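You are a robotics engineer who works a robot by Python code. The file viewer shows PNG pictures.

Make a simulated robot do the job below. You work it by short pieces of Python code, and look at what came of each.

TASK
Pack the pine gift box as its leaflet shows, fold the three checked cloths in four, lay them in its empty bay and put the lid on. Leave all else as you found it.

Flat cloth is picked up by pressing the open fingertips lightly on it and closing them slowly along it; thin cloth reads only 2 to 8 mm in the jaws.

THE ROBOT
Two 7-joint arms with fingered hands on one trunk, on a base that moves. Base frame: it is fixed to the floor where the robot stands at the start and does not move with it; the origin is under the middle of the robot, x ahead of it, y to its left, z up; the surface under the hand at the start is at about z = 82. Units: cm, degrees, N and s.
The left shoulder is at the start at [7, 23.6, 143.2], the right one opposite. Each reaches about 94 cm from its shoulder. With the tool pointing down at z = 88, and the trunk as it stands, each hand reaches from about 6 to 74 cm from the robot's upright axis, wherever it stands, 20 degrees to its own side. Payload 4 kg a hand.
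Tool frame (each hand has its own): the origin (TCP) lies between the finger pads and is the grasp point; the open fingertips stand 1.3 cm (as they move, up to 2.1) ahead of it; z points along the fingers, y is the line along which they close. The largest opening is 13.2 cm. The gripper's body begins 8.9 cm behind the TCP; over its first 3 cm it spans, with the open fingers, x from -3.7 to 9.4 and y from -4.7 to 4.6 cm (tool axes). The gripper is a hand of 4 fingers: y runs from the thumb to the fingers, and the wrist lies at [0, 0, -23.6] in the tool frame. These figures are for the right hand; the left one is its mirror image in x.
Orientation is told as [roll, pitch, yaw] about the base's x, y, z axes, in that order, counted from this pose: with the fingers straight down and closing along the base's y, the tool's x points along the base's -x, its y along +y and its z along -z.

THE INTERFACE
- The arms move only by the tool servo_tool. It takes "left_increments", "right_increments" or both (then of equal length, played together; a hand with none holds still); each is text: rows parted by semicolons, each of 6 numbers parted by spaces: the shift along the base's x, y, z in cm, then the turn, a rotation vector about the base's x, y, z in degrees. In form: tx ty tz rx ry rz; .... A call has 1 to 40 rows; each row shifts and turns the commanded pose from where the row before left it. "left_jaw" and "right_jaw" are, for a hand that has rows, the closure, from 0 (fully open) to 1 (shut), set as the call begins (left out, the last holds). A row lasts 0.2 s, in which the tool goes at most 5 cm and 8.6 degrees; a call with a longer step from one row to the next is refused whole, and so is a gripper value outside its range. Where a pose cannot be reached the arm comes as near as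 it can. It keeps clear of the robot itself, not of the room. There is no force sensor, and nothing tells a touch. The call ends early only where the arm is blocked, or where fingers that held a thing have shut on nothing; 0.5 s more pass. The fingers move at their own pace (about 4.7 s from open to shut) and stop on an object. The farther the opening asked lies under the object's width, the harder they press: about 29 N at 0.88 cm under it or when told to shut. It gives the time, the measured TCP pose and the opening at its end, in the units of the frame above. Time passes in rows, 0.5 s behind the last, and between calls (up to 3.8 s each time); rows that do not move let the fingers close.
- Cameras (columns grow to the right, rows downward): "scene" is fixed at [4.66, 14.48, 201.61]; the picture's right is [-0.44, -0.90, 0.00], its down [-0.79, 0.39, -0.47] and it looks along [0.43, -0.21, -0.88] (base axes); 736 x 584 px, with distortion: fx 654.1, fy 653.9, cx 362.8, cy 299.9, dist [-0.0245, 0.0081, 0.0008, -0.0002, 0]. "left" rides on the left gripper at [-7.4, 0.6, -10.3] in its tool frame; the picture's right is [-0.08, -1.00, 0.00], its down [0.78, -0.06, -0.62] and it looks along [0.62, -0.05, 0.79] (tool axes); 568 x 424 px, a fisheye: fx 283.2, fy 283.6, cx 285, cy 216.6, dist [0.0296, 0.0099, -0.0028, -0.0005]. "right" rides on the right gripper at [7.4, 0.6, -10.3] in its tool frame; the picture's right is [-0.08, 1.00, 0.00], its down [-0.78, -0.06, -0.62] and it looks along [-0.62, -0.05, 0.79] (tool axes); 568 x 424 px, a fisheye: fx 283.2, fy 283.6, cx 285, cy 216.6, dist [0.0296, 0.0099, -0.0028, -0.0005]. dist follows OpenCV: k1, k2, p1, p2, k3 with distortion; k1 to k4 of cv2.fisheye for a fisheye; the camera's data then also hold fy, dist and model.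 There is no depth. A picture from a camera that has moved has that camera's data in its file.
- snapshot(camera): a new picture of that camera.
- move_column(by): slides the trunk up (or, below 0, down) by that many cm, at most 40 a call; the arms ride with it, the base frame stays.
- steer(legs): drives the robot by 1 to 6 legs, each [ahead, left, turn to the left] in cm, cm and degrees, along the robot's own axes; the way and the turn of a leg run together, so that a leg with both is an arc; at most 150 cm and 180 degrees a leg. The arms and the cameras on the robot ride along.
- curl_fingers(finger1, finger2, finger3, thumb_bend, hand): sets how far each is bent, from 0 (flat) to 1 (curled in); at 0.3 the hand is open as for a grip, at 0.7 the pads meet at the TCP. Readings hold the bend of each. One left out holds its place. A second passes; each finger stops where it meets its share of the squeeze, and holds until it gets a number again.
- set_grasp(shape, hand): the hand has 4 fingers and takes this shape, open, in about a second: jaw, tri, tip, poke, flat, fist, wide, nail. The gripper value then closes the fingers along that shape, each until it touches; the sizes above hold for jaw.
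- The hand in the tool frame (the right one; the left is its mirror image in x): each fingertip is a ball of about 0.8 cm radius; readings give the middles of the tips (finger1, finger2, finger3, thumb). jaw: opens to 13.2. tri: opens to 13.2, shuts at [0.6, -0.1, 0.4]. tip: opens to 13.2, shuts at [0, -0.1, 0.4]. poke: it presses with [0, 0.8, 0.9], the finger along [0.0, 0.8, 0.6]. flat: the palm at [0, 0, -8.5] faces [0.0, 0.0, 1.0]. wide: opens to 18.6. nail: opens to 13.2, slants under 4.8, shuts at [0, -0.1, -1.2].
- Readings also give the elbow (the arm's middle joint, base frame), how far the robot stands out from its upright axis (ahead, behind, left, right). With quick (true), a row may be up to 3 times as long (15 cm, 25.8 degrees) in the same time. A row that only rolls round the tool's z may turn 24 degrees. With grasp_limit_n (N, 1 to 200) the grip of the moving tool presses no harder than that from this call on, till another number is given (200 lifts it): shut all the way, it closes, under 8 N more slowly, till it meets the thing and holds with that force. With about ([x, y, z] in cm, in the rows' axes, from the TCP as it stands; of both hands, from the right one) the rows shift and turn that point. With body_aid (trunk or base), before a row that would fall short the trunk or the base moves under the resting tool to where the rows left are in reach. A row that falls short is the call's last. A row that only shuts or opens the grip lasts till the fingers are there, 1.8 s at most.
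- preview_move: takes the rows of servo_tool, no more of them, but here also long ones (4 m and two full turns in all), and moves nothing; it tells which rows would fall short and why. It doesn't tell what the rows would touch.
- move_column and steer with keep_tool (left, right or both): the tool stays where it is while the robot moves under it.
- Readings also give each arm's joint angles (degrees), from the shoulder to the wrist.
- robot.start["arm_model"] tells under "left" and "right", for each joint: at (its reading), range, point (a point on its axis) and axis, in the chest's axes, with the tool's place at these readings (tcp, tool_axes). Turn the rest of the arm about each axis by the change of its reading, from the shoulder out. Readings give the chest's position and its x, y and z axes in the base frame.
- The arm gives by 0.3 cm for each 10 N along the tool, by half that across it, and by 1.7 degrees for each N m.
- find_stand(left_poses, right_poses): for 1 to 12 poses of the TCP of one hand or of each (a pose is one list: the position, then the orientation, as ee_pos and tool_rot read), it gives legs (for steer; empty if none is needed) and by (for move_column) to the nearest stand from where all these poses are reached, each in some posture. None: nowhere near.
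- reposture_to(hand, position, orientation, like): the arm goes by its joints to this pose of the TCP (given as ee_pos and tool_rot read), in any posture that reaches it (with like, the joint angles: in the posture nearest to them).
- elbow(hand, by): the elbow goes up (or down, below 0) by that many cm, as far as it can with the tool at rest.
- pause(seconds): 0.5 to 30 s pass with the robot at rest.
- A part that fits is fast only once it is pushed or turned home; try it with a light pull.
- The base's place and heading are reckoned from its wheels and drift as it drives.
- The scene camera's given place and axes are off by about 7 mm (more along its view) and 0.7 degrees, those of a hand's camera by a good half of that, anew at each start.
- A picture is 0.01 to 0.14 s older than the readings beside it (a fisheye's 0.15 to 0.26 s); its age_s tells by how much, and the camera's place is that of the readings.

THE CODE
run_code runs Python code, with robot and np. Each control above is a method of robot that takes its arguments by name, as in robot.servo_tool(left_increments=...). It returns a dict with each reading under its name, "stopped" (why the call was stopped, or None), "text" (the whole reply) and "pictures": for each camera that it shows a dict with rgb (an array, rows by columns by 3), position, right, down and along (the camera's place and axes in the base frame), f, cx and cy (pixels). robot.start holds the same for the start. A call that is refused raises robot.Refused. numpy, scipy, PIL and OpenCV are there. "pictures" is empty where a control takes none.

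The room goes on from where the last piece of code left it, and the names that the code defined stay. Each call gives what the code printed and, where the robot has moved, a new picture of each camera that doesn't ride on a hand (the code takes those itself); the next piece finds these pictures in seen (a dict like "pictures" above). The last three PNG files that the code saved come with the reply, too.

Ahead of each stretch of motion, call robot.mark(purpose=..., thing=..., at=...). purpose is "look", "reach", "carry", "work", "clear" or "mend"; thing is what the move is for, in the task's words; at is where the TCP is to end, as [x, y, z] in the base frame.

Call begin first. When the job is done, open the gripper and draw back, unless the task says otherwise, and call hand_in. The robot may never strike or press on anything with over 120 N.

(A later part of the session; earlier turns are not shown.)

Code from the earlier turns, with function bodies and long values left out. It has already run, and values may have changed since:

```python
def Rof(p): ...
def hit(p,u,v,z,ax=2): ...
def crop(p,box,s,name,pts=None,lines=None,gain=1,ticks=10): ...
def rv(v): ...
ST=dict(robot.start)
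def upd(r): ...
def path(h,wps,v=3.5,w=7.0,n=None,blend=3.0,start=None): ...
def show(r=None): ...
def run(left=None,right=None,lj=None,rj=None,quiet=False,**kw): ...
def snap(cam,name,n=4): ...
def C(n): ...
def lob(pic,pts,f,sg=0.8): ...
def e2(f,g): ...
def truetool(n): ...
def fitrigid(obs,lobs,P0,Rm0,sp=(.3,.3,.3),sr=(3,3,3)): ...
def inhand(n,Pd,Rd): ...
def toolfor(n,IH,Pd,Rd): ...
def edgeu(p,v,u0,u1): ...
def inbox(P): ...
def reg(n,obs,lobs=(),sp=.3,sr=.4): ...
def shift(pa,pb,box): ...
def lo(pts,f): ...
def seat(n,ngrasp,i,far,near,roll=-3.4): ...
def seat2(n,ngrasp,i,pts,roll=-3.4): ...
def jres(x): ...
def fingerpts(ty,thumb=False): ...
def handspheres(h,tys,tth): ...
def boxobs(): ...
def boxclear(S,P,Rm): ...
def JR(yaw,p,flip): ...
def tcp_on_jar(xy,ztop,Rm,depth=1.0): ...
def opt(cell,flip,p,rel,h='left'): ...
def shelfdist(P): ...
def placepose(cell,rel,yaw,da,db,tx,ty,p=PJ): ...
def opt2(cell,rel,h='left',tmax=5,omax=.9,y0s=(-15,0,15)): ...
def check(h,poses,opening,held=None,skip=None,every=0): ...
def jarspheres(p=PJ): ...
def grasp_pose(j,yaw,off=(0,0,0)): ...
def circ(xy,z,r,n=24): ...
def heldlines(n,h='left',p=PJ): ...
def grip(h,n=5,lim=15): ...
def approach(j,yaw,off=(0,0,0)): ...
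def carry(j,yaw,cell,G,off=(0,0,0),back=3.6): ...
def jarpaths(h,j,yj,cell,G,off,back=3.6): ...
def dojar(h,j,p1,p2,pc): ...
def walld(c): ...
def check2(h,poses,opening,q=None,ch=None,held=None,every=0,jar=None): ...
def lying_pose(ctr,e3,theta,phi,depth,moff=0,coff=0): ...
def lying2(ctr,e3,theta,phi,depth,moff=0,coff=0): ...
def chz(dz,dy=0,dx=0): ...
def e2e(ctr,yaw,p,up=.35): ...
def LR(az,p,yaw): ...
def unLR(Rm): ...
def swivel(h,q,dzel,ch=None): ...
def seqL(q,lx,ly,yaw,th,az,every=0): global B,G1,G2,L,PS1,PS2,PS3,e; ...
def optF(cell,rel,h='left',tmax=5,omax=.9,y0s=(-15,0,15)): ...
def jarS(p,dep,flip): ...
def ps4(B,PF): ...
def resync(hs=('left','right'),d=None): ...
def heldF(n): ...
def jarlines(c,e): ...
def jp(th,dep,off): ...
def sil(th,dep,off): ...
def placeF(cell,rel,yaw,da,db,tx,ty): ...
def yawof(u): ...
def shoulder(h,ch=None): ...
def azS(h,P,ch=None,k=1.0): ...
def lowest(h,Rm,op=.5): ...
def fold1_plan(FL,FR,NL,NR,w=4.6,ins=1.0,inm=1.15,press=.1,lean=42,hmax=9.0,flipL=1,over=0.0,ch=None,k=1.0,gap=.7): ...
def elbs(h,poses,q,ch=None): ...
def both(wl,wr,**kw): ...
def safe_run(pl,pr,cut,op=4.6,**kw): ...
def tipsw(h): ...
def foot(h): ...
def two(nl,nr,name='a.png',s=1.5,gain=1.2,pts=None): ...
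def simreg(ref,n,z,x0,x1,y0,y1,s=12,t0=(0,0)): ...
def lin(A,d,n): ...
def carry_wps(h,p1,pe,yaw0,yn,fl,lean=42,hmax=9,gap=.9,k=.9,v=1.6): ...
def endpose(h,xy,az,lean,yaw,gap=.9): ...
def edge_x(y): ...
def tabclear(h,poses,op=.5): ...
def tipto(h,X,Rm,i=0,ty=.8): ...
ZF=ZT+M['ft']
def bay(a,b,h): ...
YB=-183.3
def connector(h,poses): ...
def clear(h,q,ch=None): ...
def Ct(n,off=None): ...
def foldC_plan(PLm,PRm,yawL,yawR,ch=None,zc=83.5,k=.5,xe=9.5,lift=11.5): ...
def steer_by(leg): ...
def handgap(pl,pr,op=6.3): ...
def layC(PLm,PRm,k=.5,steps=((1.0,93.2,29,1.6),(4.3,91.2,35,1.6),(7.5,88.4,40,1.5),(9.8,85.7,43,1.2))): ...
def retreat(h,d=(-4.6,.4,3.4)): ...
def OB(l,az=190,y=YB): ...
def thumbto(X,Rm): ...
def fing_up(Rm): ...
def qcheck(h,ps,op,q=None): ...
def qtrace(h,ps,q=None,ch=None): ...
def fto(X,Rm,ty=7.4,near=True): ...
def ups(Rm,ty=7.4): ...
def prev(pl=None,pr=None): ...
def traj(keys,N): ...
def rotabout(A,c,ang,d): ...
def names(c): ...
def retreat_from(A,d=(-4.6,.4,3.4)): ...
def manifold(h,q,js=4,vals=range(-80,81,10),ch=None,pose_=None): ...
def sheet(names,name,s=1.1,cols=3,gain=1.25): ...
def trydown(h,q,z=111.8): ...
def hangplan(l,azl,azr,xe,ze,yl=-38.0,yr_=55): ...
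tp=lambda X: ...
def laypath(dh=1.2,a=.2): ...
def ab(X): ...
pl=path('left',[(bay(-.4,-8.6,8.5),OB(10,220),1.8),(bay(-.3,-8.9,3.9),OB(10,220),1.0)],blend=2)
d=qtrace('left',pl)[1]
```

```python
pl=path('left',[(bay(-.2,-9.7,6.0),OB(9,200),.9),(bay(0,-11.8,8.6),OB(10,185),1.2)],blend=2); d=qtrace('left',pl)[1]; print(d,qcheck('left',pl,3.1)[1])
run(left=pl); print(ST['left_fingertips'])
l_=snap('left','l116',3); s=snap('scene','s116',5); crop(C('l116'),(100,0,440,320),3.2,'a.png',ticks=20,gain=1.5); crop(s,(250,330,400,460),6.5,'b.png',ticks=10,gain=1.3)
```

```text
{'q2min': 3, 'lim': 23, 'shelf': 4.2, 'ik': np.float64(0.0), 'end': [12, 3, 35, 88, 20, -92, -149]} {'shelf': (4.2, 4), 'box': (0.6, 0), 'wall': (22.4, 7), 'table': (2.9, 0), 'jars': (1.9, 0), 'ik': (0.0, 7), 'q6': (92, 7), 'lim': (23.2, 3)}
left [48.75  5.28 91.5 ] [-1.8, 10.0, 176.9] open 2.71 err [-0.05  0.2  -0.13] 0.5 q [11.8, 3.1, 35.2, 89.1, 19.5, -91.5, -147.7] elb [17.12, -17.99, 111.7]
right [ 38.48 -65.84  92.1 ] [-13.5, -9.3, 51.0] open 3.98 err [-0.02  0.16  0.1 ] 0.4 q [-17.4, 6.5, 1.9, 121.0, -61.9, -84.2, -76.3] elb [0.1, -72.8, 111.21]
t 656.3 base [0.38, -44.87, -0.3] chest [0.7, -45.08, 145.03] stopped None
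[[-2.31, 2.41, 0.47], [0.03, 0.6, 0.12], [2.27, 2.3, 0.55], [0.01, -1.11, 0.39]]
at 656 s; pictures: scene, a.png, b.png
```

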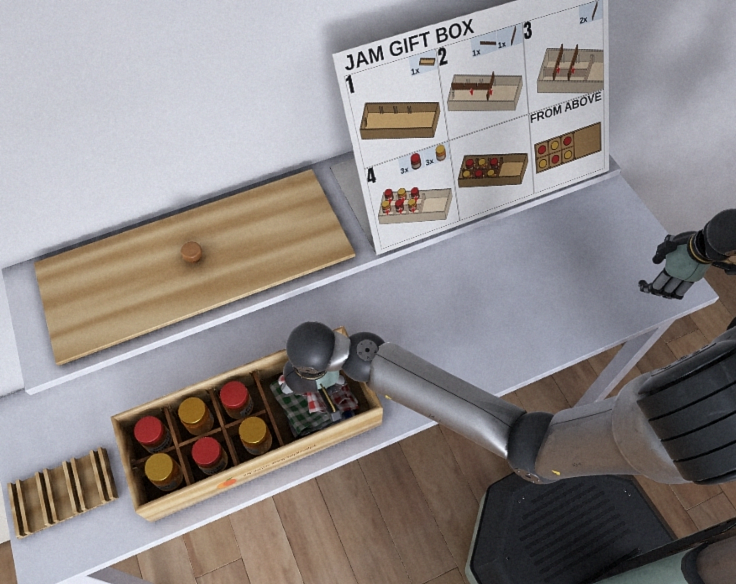

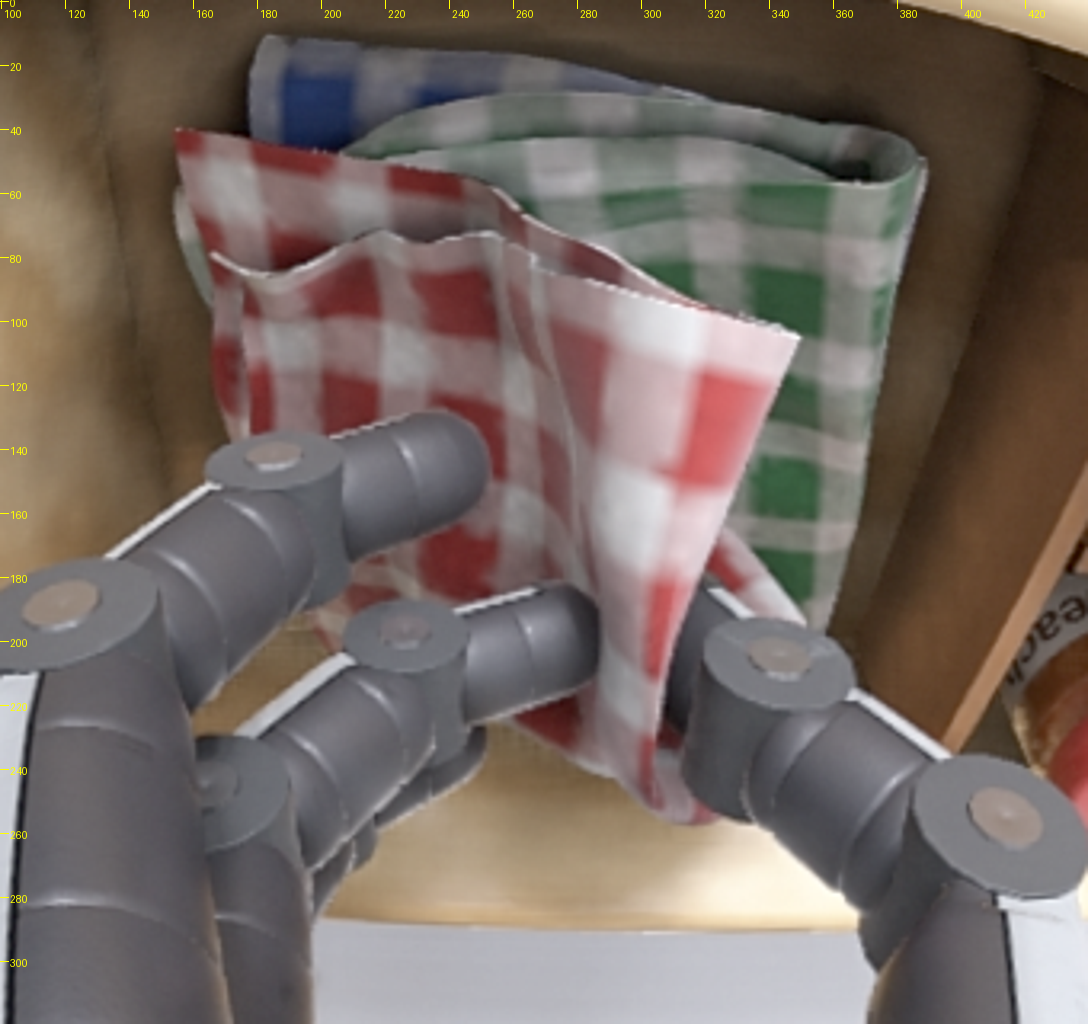

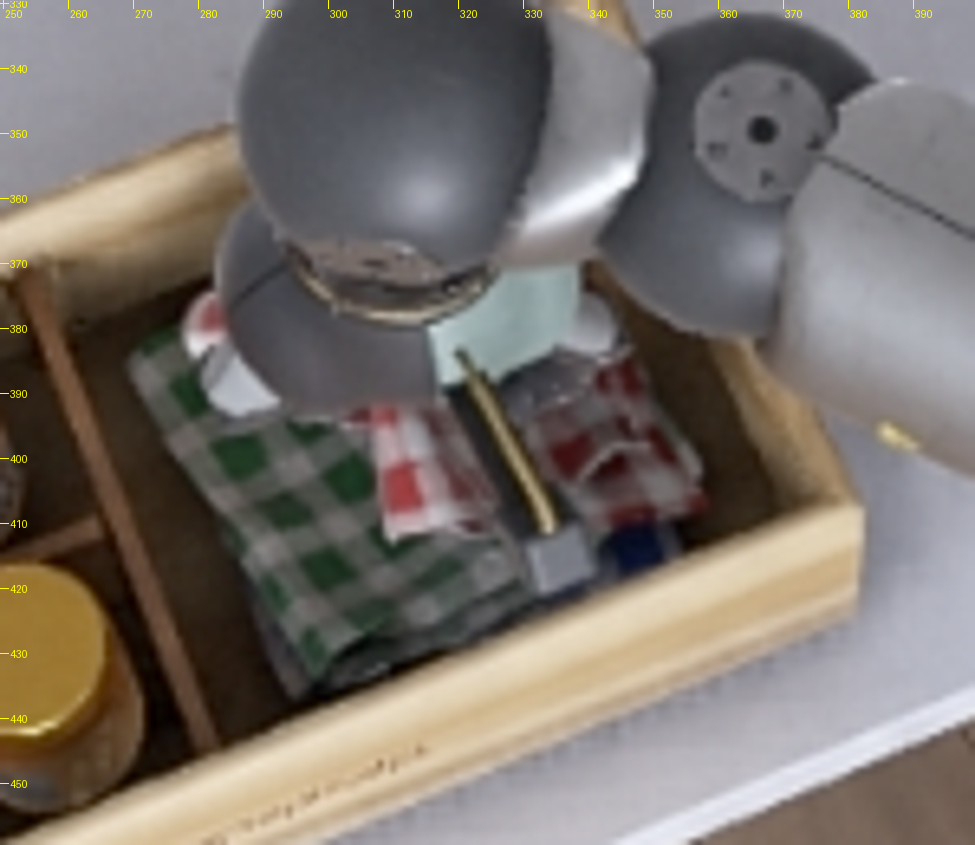

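```python
for u,v in ((282,374),(277,381)): print([ab(hit(C('s116'),u,v,ZF+h_)+[1.0,0,0]) for h_ in (6,7.5,9)])
W=[(bay(2.6,-12.2,8.8),OB(23,180,YB-28),1.3),(bay(1.9,-10.7,6.5),OB(21,185,YB-26),1.0)]
pl=path('left',W,blend=2,w=6); d=qtrace('left',pl)[1]; c=qcheck('left',pl,3.1)[1]; print(len(pl),d,c)
assert d['lim']>7 and d['shelf']>3 and c['box'][0]>.4
run(left=pl); print(ST['left_fingertips'])
l_=snap('left','l117',3); s=snap('scene','s117',5); crop(C('l117'),(100,0,440,320),3.2,'a.png',ticks=20,gain=1.5); crop(s,(250,330,400,460),6.5,'b.png',ticks=10,gain=1.3)
```

```text
[array([ 6. , -8.4,  6. ]), array([ 5.3, -8.4,  7.5]), array([ 4.7, -8.3,  9. ])]
[array([ 5. , -7.1,  6. ]), array([ 4.4, -7.1,  7.5]), array([ 3.7, -7. ,  9. ])]
10 {'q2min': -6, 'lim': 0, 'shelf': 4.4, 'ik': np.float64(0.0), 'end': [16, -4, 51, 87, 0, -79, -171]} {'shelf': (4.4, 0), 'box': (3.6, 9), 'wall': (21.1, 5), 'table': (4.9, 9), 'jars': (5.1, 9), 'ik': (0.0, 9), 'q6': (91, 0), 'lim': (0.0, 6)}
Traceback (most recent call last):
  File "code319", line 4, in <module>
    assert d['lim']>7 and d['shelf']>3 and c['box'][0]>.4
           ^^^^^^^^^^^^^^^^^^^^^^^^^^^^^^^^^^^^^^^^^^^^^^
AssertionError
at 656 s; pictures: none, as the robot has not moved
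```

```python
for dy_,az_,le in ((-10,180,23),(-14,200,24),(-14,215,26),(-6,180,26),(-18,220,28)):
    W=[(bay(2.6,-12.2,8.8),OB(le,az_,YB+dy_),1.3),(bay(1.9,-10.7,6.5),OB(le-2,az_+3,YB+dy_),1.0),(bay(.5,-9.4,4.7),OB(17,az_+8,YB+dy_*.8),1.0),(bay(-.6,-8.9,3.9),OB(12,az_+15,YB+dy_*.5),.8)]
    pl=path('left',W,blend=2,w=6); d=qtrace('left',pl)[1]; c=qcheck('left',pl,3.1)[1]; print((dy_,az_,le),len(pl),d,c['box'],c['jars'])
```

```text
(-10, 180, 23) 12 {'q2min': -7, 'lim': 9, 'shelf': 4.5, 'ik': np.float64(0.0), 'end': [14, 2, 42, 80, 15, -81, -156]} (0.5, 11) (1.7, 11)
(-14, 200, 24) 13 {'q2min': -5, 'lim': 13, 'shelf': 4.4, 'ik': np.float64(0.0), 'end': [11, 4, 36, 81, 16, -80, -153]} (0.7, 12) (2.3, 12)
(-14, 215, 26) 14 {'q2min': 0, 'lim': 20, 'shelf': 4.3, 'ik': np.float64(0.0), 'end': [10, 7, 30, 80, 18, -80, -149]} (0.8, 13) (2.6, 13)
(-6, 180, 26) 13 {'q2min': -10, 'lim': 9, 'shelf': 4.6, 'ik': np.float64(0.0), 'end': [14, 2, 42, 80, 17, -81, -155]} (0.5, 12) (1.6, 12)
(-18, 220, 28) 14 {'q2min': 2, 'lim': 20, 'shelf': 4.3, 'ik': np.float64(0.0), 'end': [9, 8, 28, 80, 18, -81, -149]} (0.8, 13) (2.8, 13)
at 656 s; pictures: none, as the robot has not moved
```

```python
dy_,az_,le=-14,198,24
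W=[(bay(2.6,-12.2,8.8),OB(le,az_,YB+dy_),1.3),(bay(1.9,-10.7,6.5),OB(le-2,az_+3,YB+dy_),1.0)]
pl=path('left',W,blend=2,w=6); d=qtrace('left',pl)[1]; c=qcheck('left',pl,3.1)[1]; print(len(pl),d,c)
assert d['lim']>7 and d['shelf']>3 and c['box'][0]>.4
run(left=pl); print(ST['left_fingertips'])
l_=snap('left','l117',3); s=snap('scene','s117',5); crop(C('l117'),(100,0,440,320),3.2,'a.png',ticks=20,gain=1.5); crop(s,(250,330,400,460),6.5,'b.png',ticks=10,gain=1.3)
```

```text
9 {'q2min': -5, 'lim': 13, 'shelf': 4.4, 'ik': np.float64(0.0), 'end': [11, -4, 43, 89, 8, -75, -159]} {'shelf': (4.4, 0), 'box': (3.2, 4), 'wall': (20.6, 4), 'table': (4.8, 8), 'jars': (5.2, 8), 'ik': (0.0, 8), 'q6': (91, 0), 'lim': (12.6, 5)}
left [50.76  6.35 89.41] [-14.6, 17.3, 160.8] open 2.73 err [-0.    0.28 -0.12] 0.7 q [8.5, -1.7, 41.9, 90.3, -3.4, -74.2, -146.2] elb [14.88, -20.6, 110.99]
right [ 38.49 -65.86  92.08] [-13.5, -9.3, 51.0] open 3.98 err [-0.01  0.14  0.08] 0.4 q [-17.4, 6.5, 1.9, 121.0, -61.9, -84.2, -76.3] elb [0.09, -72.7, 111.2]
t 658.5 base [0.38, -44.87, -0.3] chest [0.7, -45.14, 145.03] stopped None
[[-2.31, 2.41, 0.47], [0.03, 0.6, 0.12], [2.27, 2.3, 0.55], [0.01, -1.11, 0.39]]
at 658 s; pictures: scene, a.png, b.png
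```

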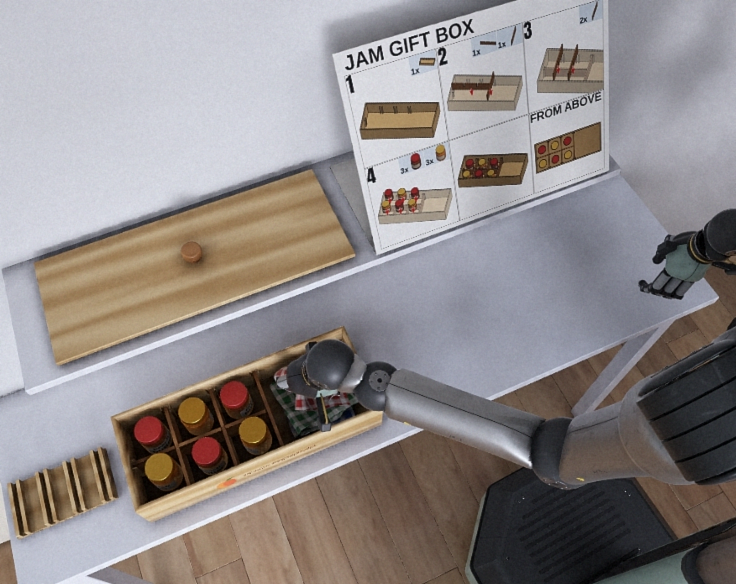

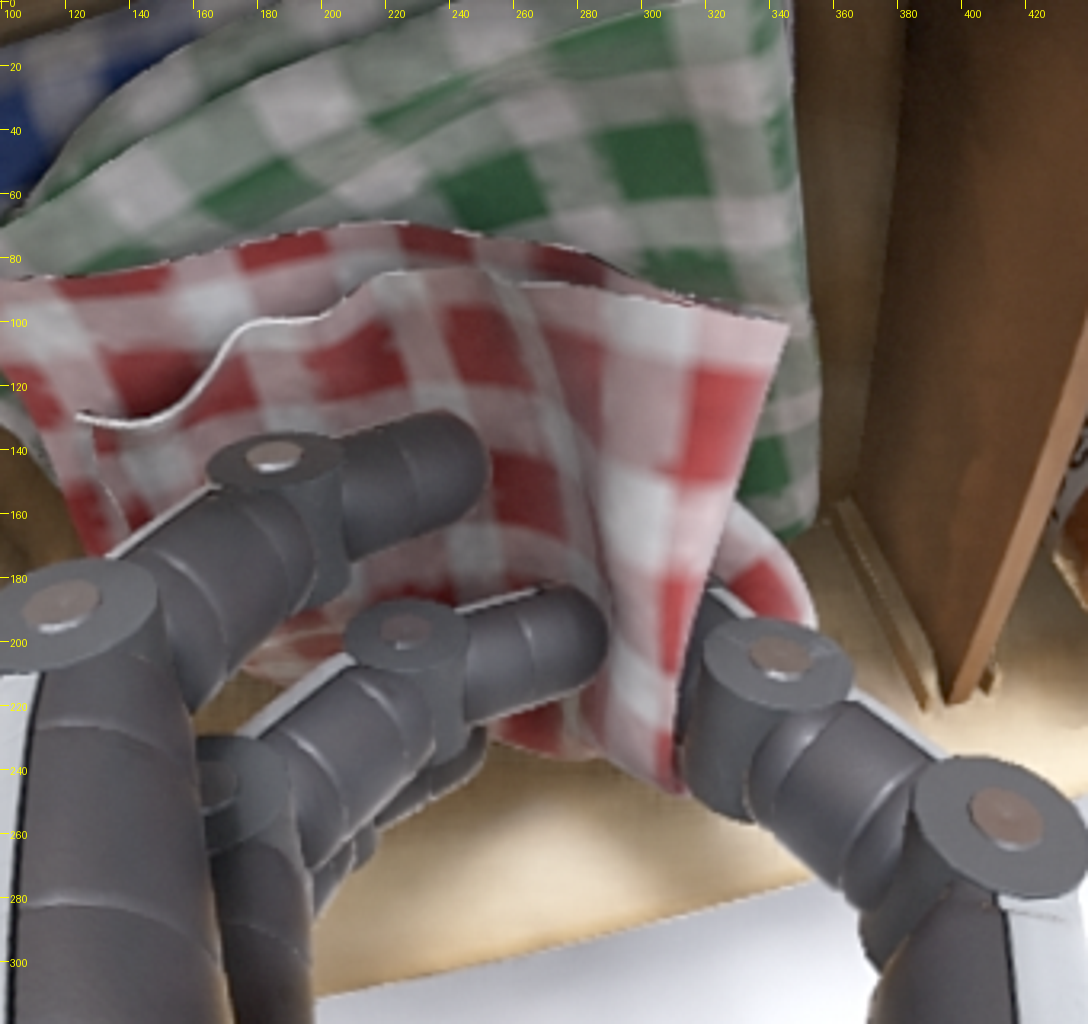

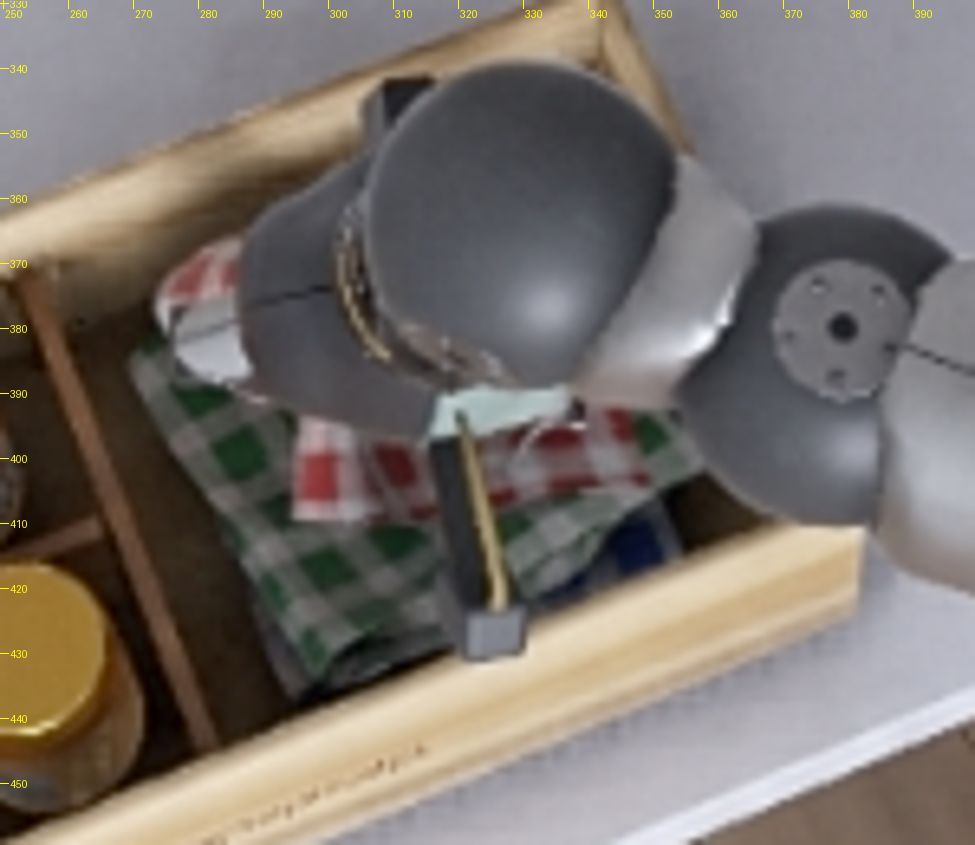

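```python
W=[(bay(1.4,-9.8,4.7),OB(19,200,YB-13),1.0),(bay(.5,-9.3,3.8),OB(13,205,YB-10),.8),(bay(-1.3,-9.2,3.75),OB(9,210,YB-3),.8)]
pl=path('left',W,blend=2,w=5); d=qtrace('left',pl)[1]; c=qcheck('left',pl,1.0)[1]; print(len(pl),d,c)
assert d['lim']>7 and d['shelf']>3 and c['box'][0]>.4
run(left=pl); print(ST['left_fingertips'],[ab(t) for t in tipsw('left')])
l_=snap('left','l118',3); s=snap('scene','s118',5); crop(C('l118'),(100,0,440,320),3.2,'a.png',ticks=20,gain=1.5); crop(s,(250,330,400,460),6.5,'b.png',ticks=10,gain=1.3)
```

```text
9 {'q2min': -1, 'lim': 22, 'shelf': 6.0, 'ik': np.float64(0.0), 'end': [11, 6, 37, 80, 5, -83, -139]} {'shelf': (6.0, 6), 'box': (1.2, 7), 'wall': (20.9, 0), 'table': (2.8, 5), 'jars': (1.8, 8), 'ik': (0.0, 8), 'q6': (83, 8), 'lim': (21.8, 0)}
left [47.6   8.02 86.66] [-5.7, 7.4, 173.8] open 2.73 err [-0.05  0.27 -0.12] 0.6 q [9.9, 5.7, 37.1, 81.3, 4.4, -83.2, -137.7] elb [15.91, -16.3, 111.6]
right [ 38.49 -65.84  92.09] [-13.5, -9.3, 51.0] open 3.98 err [-0.01  0.16  0.09] 0.4 q [-17.4, 6.5, 1.9, 121.0, -61.9, -84.2, -76.3] elb [0.09, -72.79, 111.21]
t 660.5 base [0.38, -44.87, -0.3] chest [0.7, -45.1, 145.03] stopped None
[[-2.31, 2.41, 0.47], [0.03, 0.6, 0.12], [2.27, 2.3, 0.55], [0.01, -1.11, 0.39]] [array([ -3.7, -11.2,   2.6]), array([-1.3, -9.5,  3.5]), array([  0.9, -11.3,   3.1]), array([-1.3, -7.8,  3.4])]
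at 661 s; pictures: scene, a.png, b.png
```

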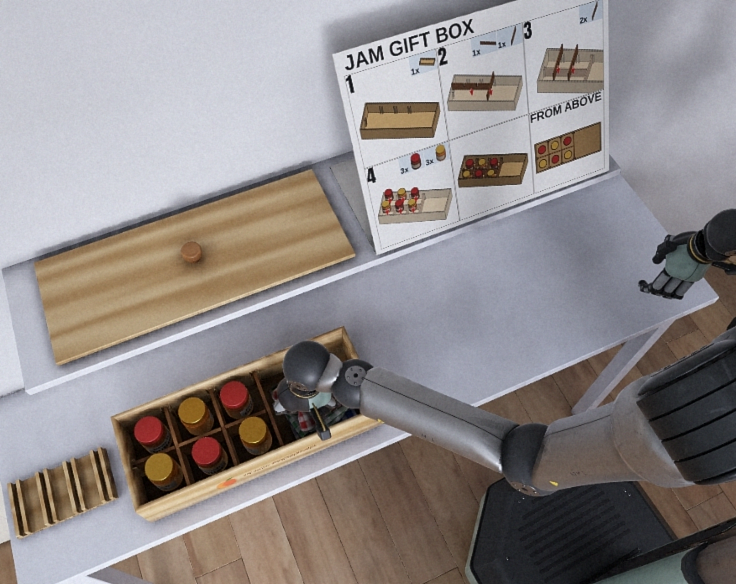

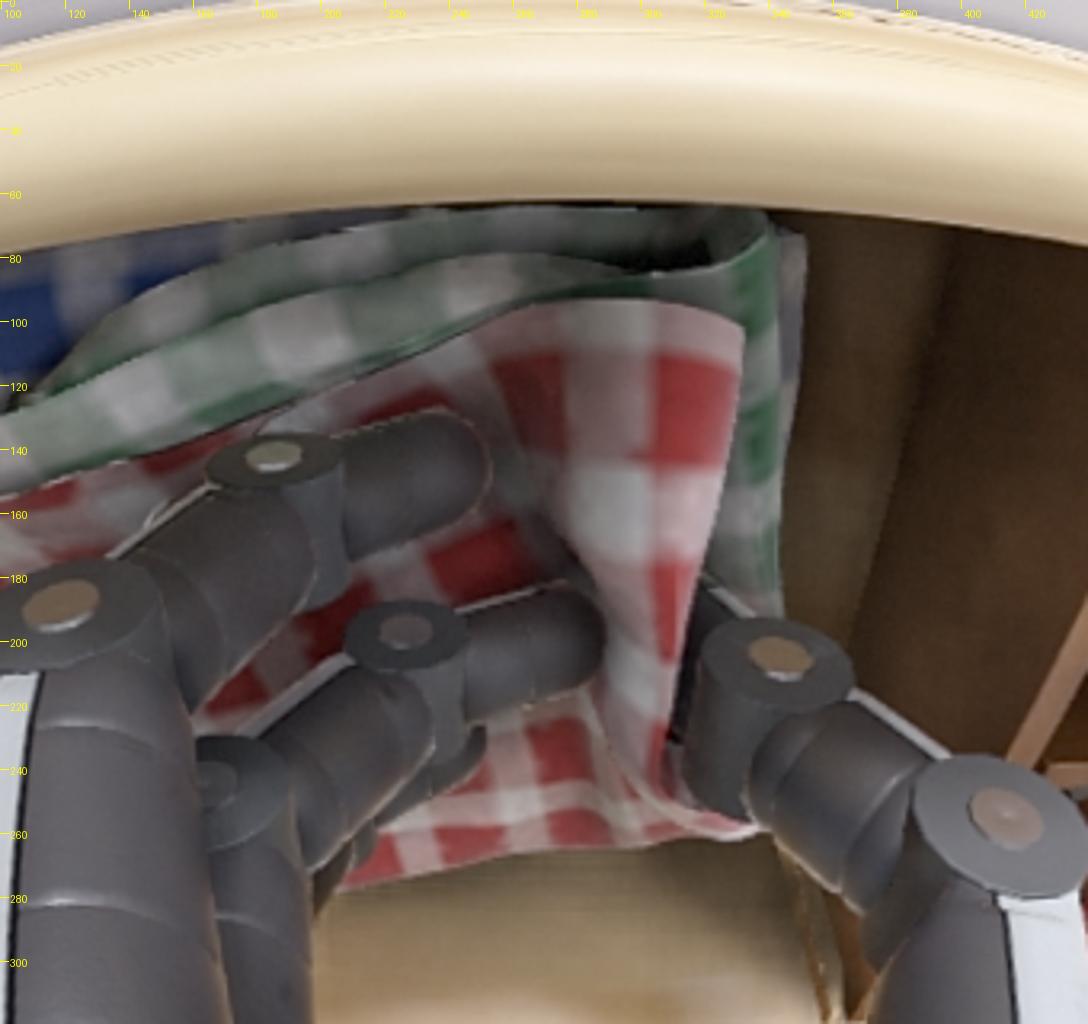

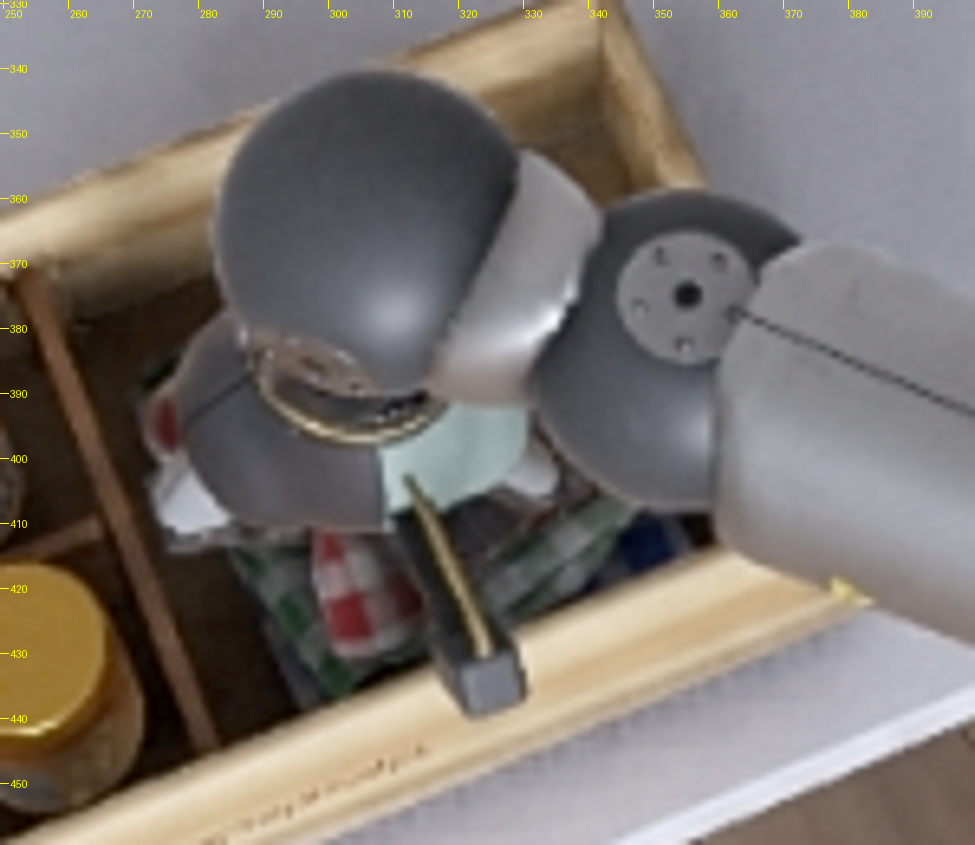

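```python
upd(robot.curl_fingers(finger2=.62,thumb_bend=.66,hand='left'))
W=[(bay(-1.0,-9.25,4.05),OB(7,215,YB-2),.6),(bay(3.9,-9.35,3.8),OB(8,210,YB),.8)]
pl=path('left',W,blend=2,w=5); d=qtrace('left',pl)[1]; c=qcheck('left',pl,2.2)[1]; print(len(pl),d,c,[clear('left',qtrace('left',pl)[0])])
l_=snap('left','l119',3); crop(C('l119'),(100,0,440,320),3.2,'a.png',ticks=20,gain=1.5); print(ST['left_fingertips'])
```

```text
9 {'q2min': 6, 'lim': 29, 'shelf': 2.0, 'ik': np.float64(0.0), 'end': [18, 10, 31, 70, 7, -82, -133]} {'shelf': (2.0, 8), 'box': (1.0, 0), 'wall': (18.4, 8), 'table': (2.9, 0), 'jars': (1.8, 0), 'ik': (0.0, 8), 'q6': (85, 2), 'lim': (29.5, 0)} [(np.float64(2.0), 'j6')]
[[-2.31, 2.41, 0.47], [-0.01, 2.08, 0.44], [2.27, 2.3, 0.55], [-0.01, -1.67, 0.25]]
at 661 s; pictures: scene, a.png
```

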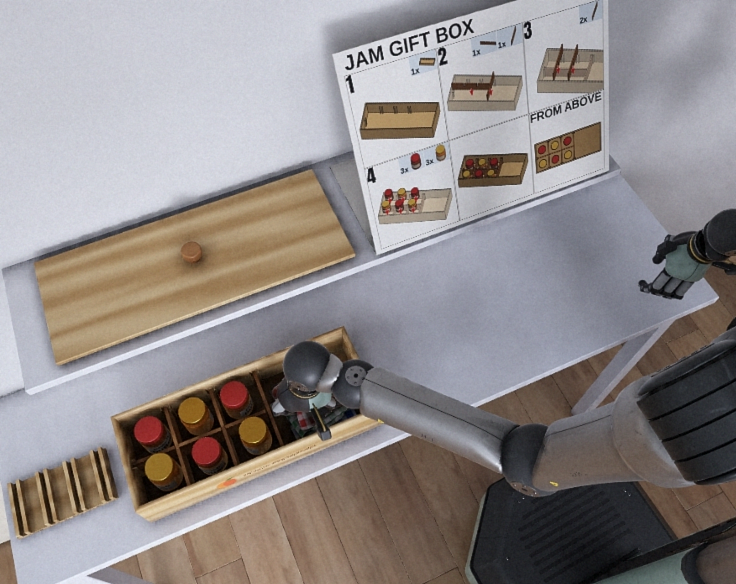

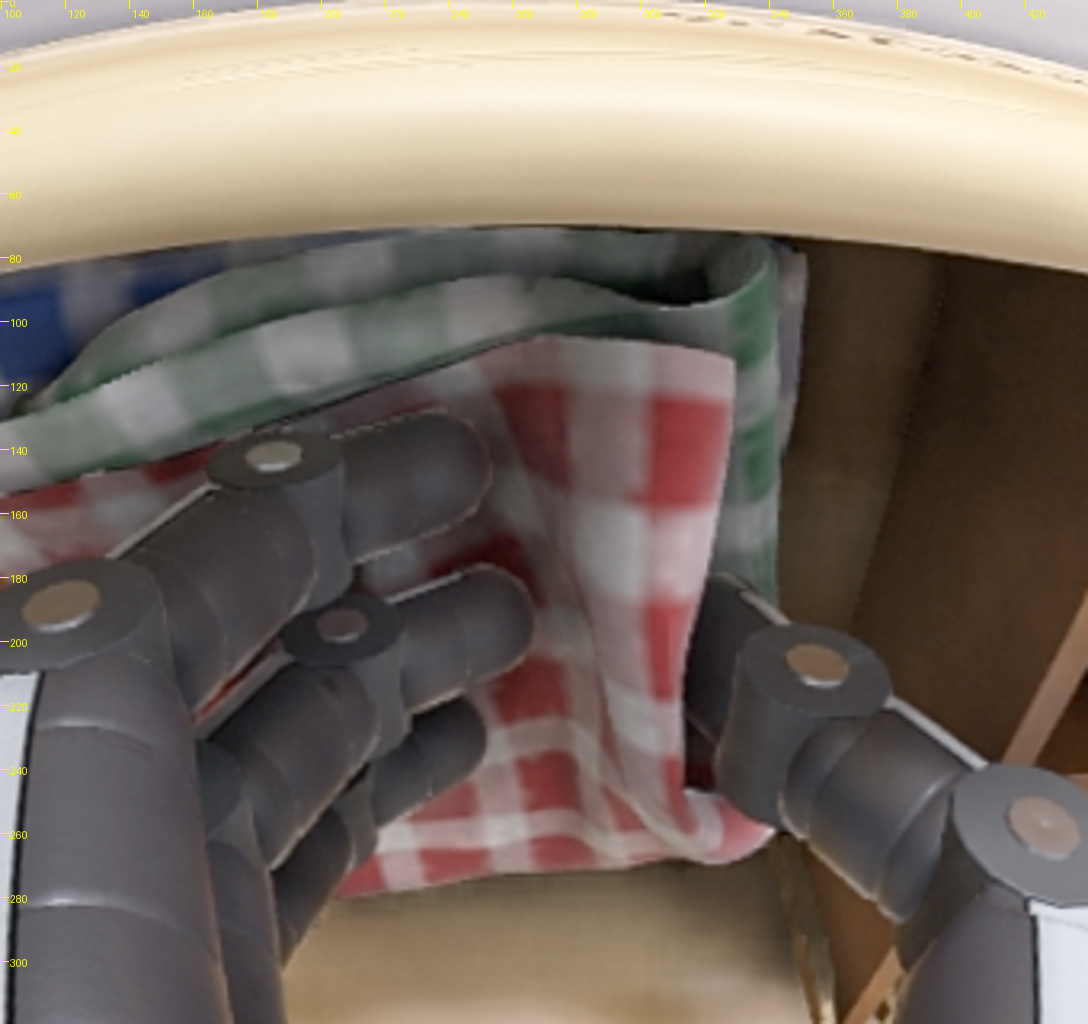

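```python
W=[(bay(-1.0,-9.3,4.05),OB(9,200,YB-2),.6),(bay(4.0,-9.5,3.95),OB(13,188,YB),.8)]
pl=path('left',W,blend=2,w=5); d=qtrace('left',pl)[1]; c=qcheck('left',pl,2.2)[1]; print(len(pl),d,c)
assert d['lim']>7 and d['shelf']>3.3 and c['box'][0]>.4
run(left=pl); print([ab(t) for t in tipsw('left')])
l_=snap('left','l120',3); s=snap('scene','s120',5); crop(C('l120'),(100,0,440,320),3.2,'a.png',ticks=20,gain=1.5); crop(s,(250,330,400,460),6.5,'b.png',ticks=10,gain=1.3)
```

```text
9 {'q2min': 5, 'lim': 28, 'shelf': 3.6, 'ik': np.float64(0.0), 'end': [18, 5, 40, 73, 4, -79, -138]} {'shelf': (3.6, 8), 'box': (1.0, 0), 'wall': (18.4, 8), 'table': (2.9, 0), 'jars': (1.8, 0), 'ik': (0.0, 8), 'q6': (84, 1), 'lim': (28.1, 4)}
left [52.89  7.39 86.87] [-2.9, 12.6, 176.7] open 3.12 err [-0.04  0.24 -0.11] 0.5 q [17.1, 5.1, 40.2, 74.2, 2.8, -79.3, -136.4] elb [19.9, -16.59, 112.91]
right [ 38.48 -65.84  92.1 ] [-13.5, -9.3, 51.0] open 3.98 err [-0.02  0.16  0.1 ] 0.4 q [-17.4, 6.5, 1.9, 121.1, -61.9, -84.2, -76.3] elb [0.08, -72.8, 111.2]
t 663.5 base [0.38, -44.87, -0.3] chest [0.72, -45.11, 145.03] stopped None
[array([  1.8, -11.6,   2.8]), array([  4.1, -11.3,   3.3]), array([  6.3, -11.5,   3.7]), array([ 4. , -7.6,  3.7])]
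at 664 s; pictures: scene, a.png, b.png
```

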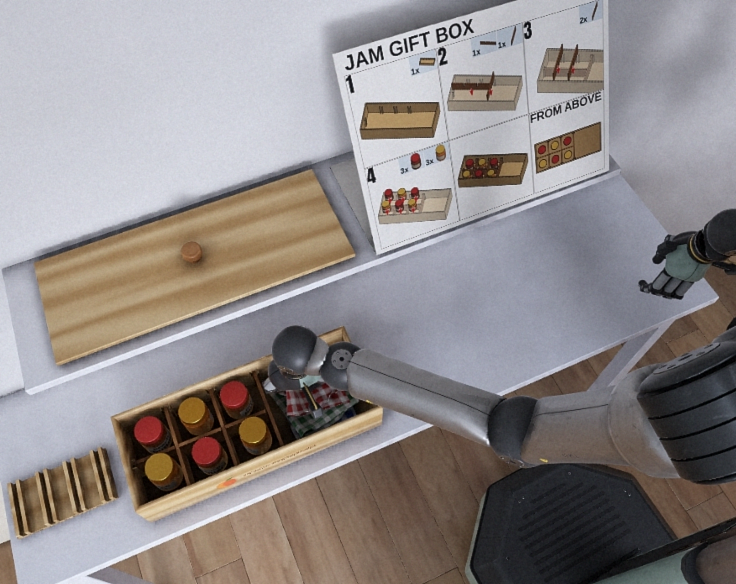

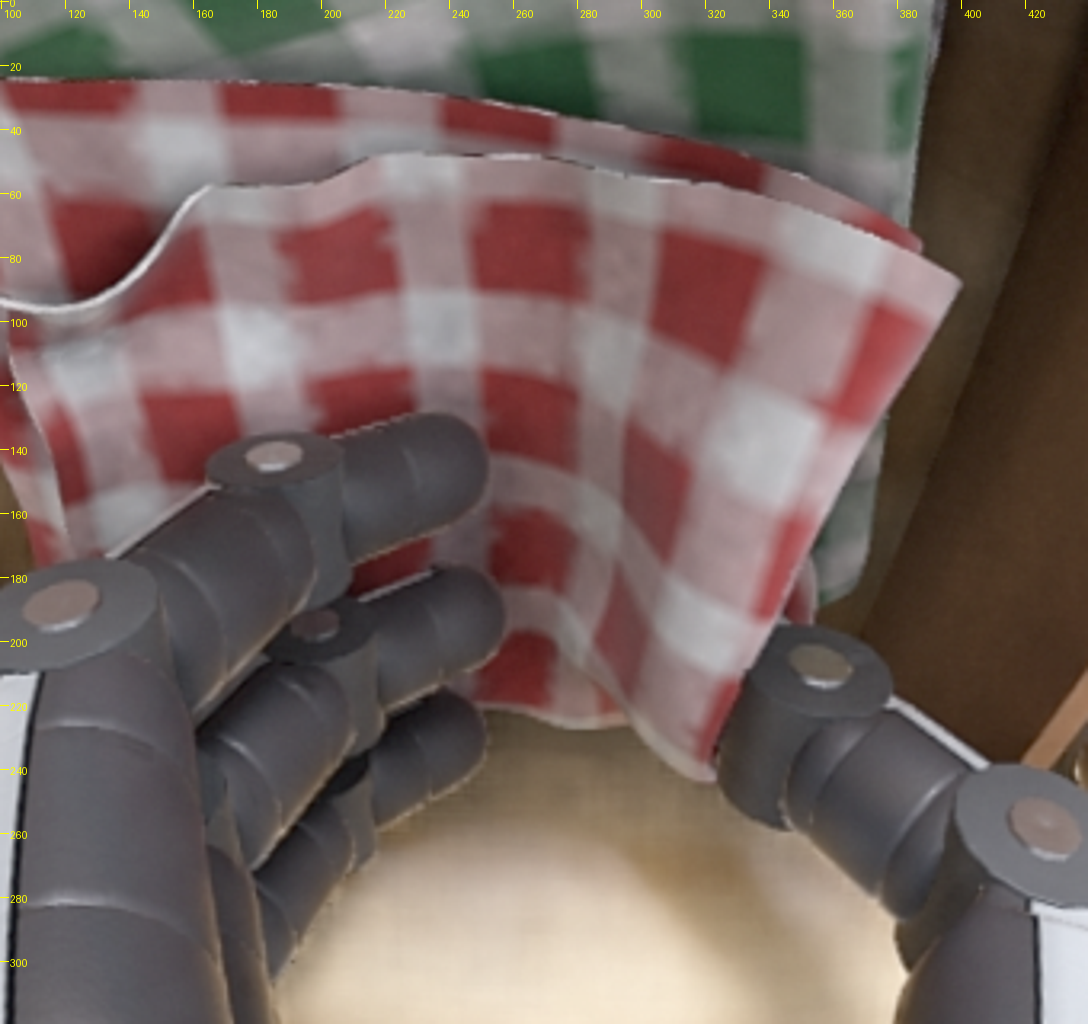

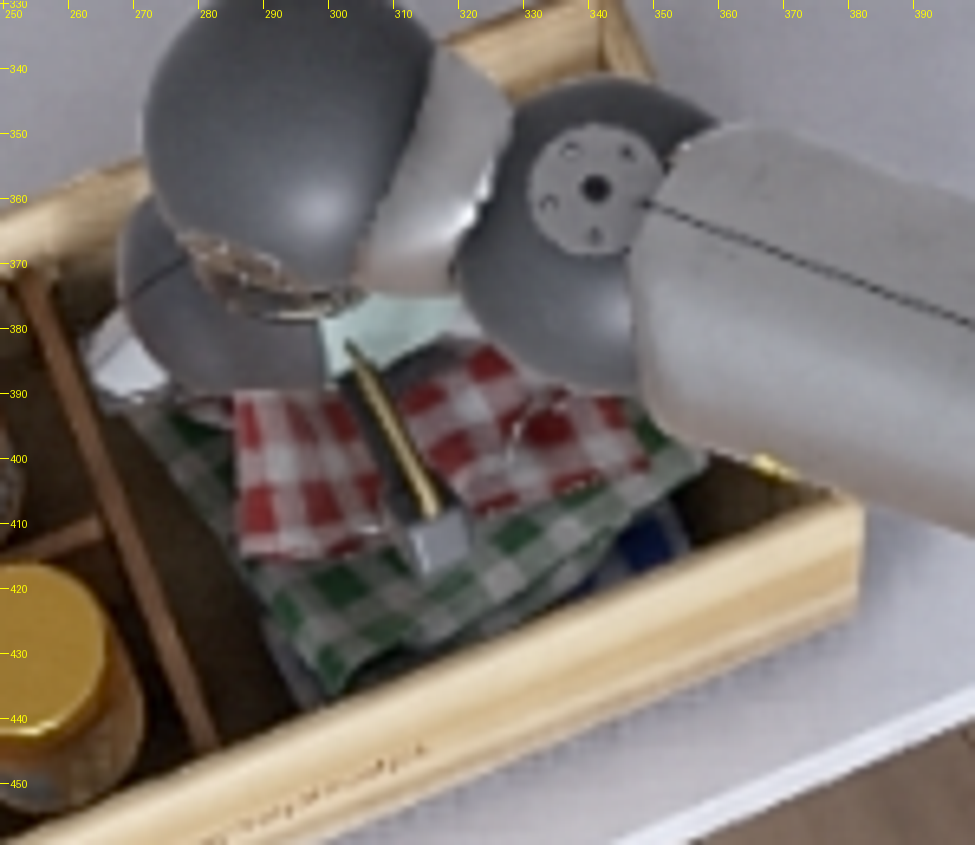

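```python
W=[(bay(1.0,-9.0,4.1),OB(11,200,YB-8),.7)]
pl=path('left',W,blend=2,w=5); d=qtrace('left',pl)[1]; c=qcheck('left',pl,2.2)[1]; print(len(pl),d,c)
assert d['lim']>7 and d['shelf']>3.3 and c['box'][0]>.4
run(left=pl); print([ab(t) for t in tipsw('left')])
l_=snap('left','l121',4); s=snap('scene','s121',5); crop(C('l121'),(100,0,440,320),3.2,'a.png',ticks=20,gain=1.5); crop(s,(250,330,400,460),6.5,'b.png',ticks=10,gain=1.3)
```

```text
7 {'q2min': 5, 'lim': 28, 'shelf': 3.7, 'ik': np.float64(0.0), 'end': [13, 6, 39, 78, 0, -82, -140]} {'shelf': (3.7, 0), 'box': (1.0, 2), 'wall': (18.6, 0), 'table': (2.9, 0), 'jars': (2.0, 0), 'ik': (0.0, 6), 'q6': (82, 6), 'lim': (28.3, 0)}
left [49.94  8.11 86.98] [-6.3, 9.6, 168.5] open 3.12 err [-0.02  0.29 -0.15] 0.7 q [12.5, 5.9, 38.8, 78.9, -0.7, -81.2, -139.5] elb [17.31, -16.22, 112.0]
right [ 38.48 -65.83  92.1 ] [-13.5, -9.3, 51.0] open 3.98 err [-0.02  0.17  0.1 ] 0.4 q [-17.4, 6.5, 1.9, 121.0, -61.9, -84.2, -76.3] elb [0.12, -72.69, 111.22]
t 665.2 base [0.38, -44.87, -0.3] chest [0.7, -45.1, 145.03] stopped None
[array([ -1.5, -10.7,   2.8]), array([  0.8, -10.7,   3.3]), array([  3. , -11.3,   3.5]), array([ 1.2, -7. ,  3.9])]
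at 665 s; pictures: scene, a.png, b.png
```

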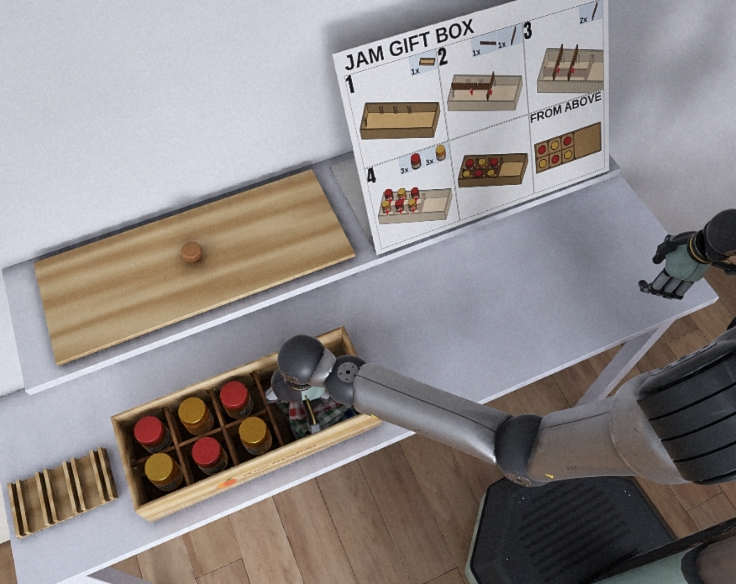

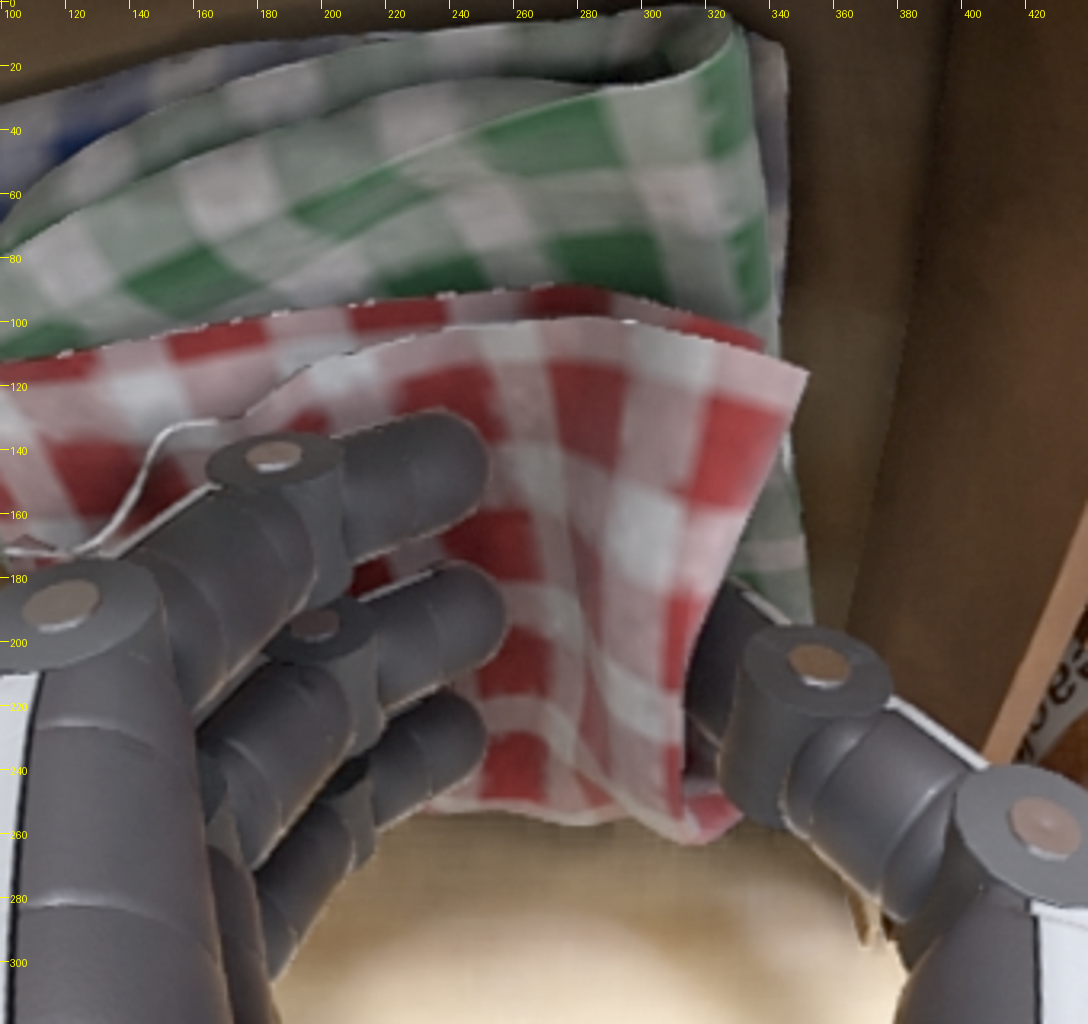

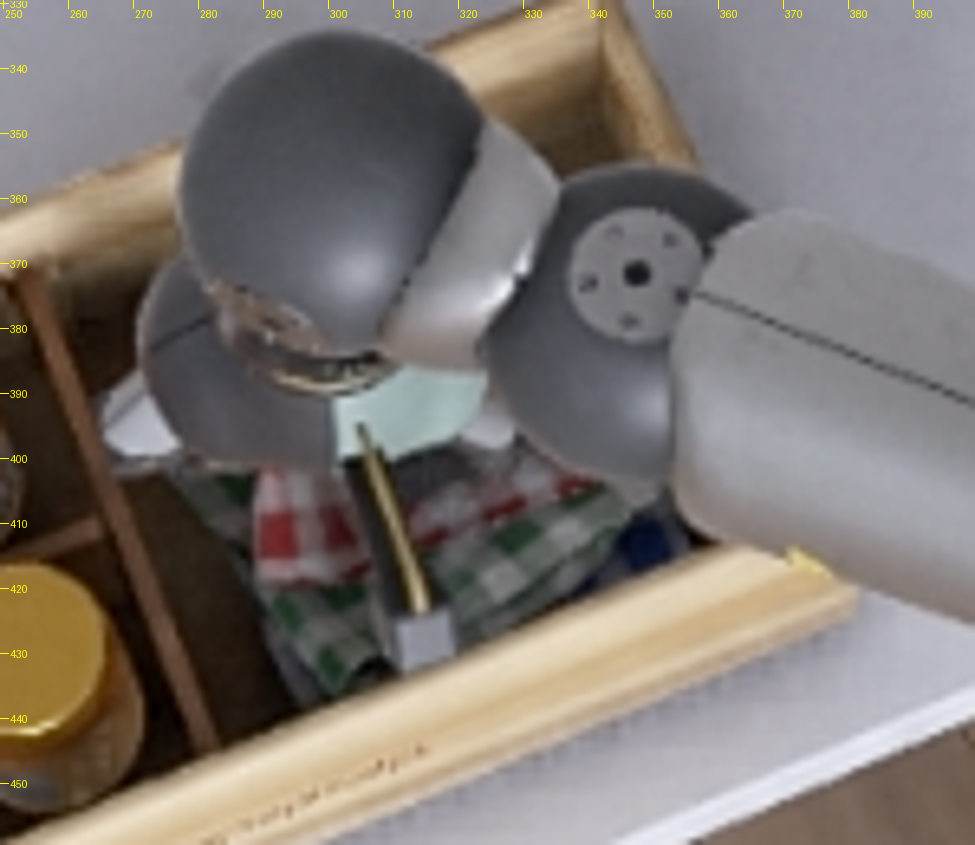

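```python
Rl=lambda side,fw,dy=-6: rv([side,0,0])@LR(180,fw,YB+dy)   # side>0: wrist to the right
print((Rl(25,8)@[0,0,-1]).round(2))
W1=[(bay(1.6,-9.3,6.0),Rl(12,13,-8),1.0),(bay(3.0,-9.3,6.0),Rl(24,13,-8),1.0)]
W2=[(bay(2.7,-8.8,4.0),Rl(26,12,-8),.9),(bay(1.8,-8.7,3.55),Rl(27,10,-8),.6),(bay(-1.6,-8.7,3.5),Rl(27,6,-2),.7)]
pl=path('left',W1+W2,blend=2,w=6); d=qtrace('left',pl)[1]; c=qcheck('left',pl,1.0)[1]; print(len(pl),d,c)
ft=np.array([[-2.3,1.2,.45],[0,.65,.15],[2.3,1.2,.5],[0,-1.1,.38]])
for i in (9,12,-1): print([ab(pl[i][0]+[-.03,.25,-.13]+pl[i][1]@t) for t in ft])
print(prev(pl=pl))
```

```text
[-0.14 -0.42  0.9 ]
15 {'q2min': 6, 'lim': 29, 'shelf': 4.1, 'ik': np.float64(0.0), 'end': [0, 20, 3, 83, 26, -75, -124]} {'shelf': (4.1, 3), 'box': (1.4, 0), 'wall': (19.8, 5), 'table': (2.3, 9), 'jars': (3.0, 0), 'ik': (0.0, 14), 'q6': (81, 0), 'lim': (29.1, 0)}
[array([-1.2, -8.9,  2.3]), array([ 1.1, -9. ,  3. ]), array([ 3.3, -9.7,  2.5]), array([ 1.3, -7.3,  3.6])]
[array([-3.3, -9.1,  2.3]), array([-1. , -9. ,  2.9]), array([ 1.3, -9.5,  2.5]), array([-0.9, -7.3,  3.6])]
[array([-3.9, -9.1,  2.3]), array([-1.7, -9. ,  2.9]), array([ 0.6, -9.5,  2.5]), array([-1.6, -7.3,  3.5])]
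every row is in reach
at 665 s; pictures: scene
```

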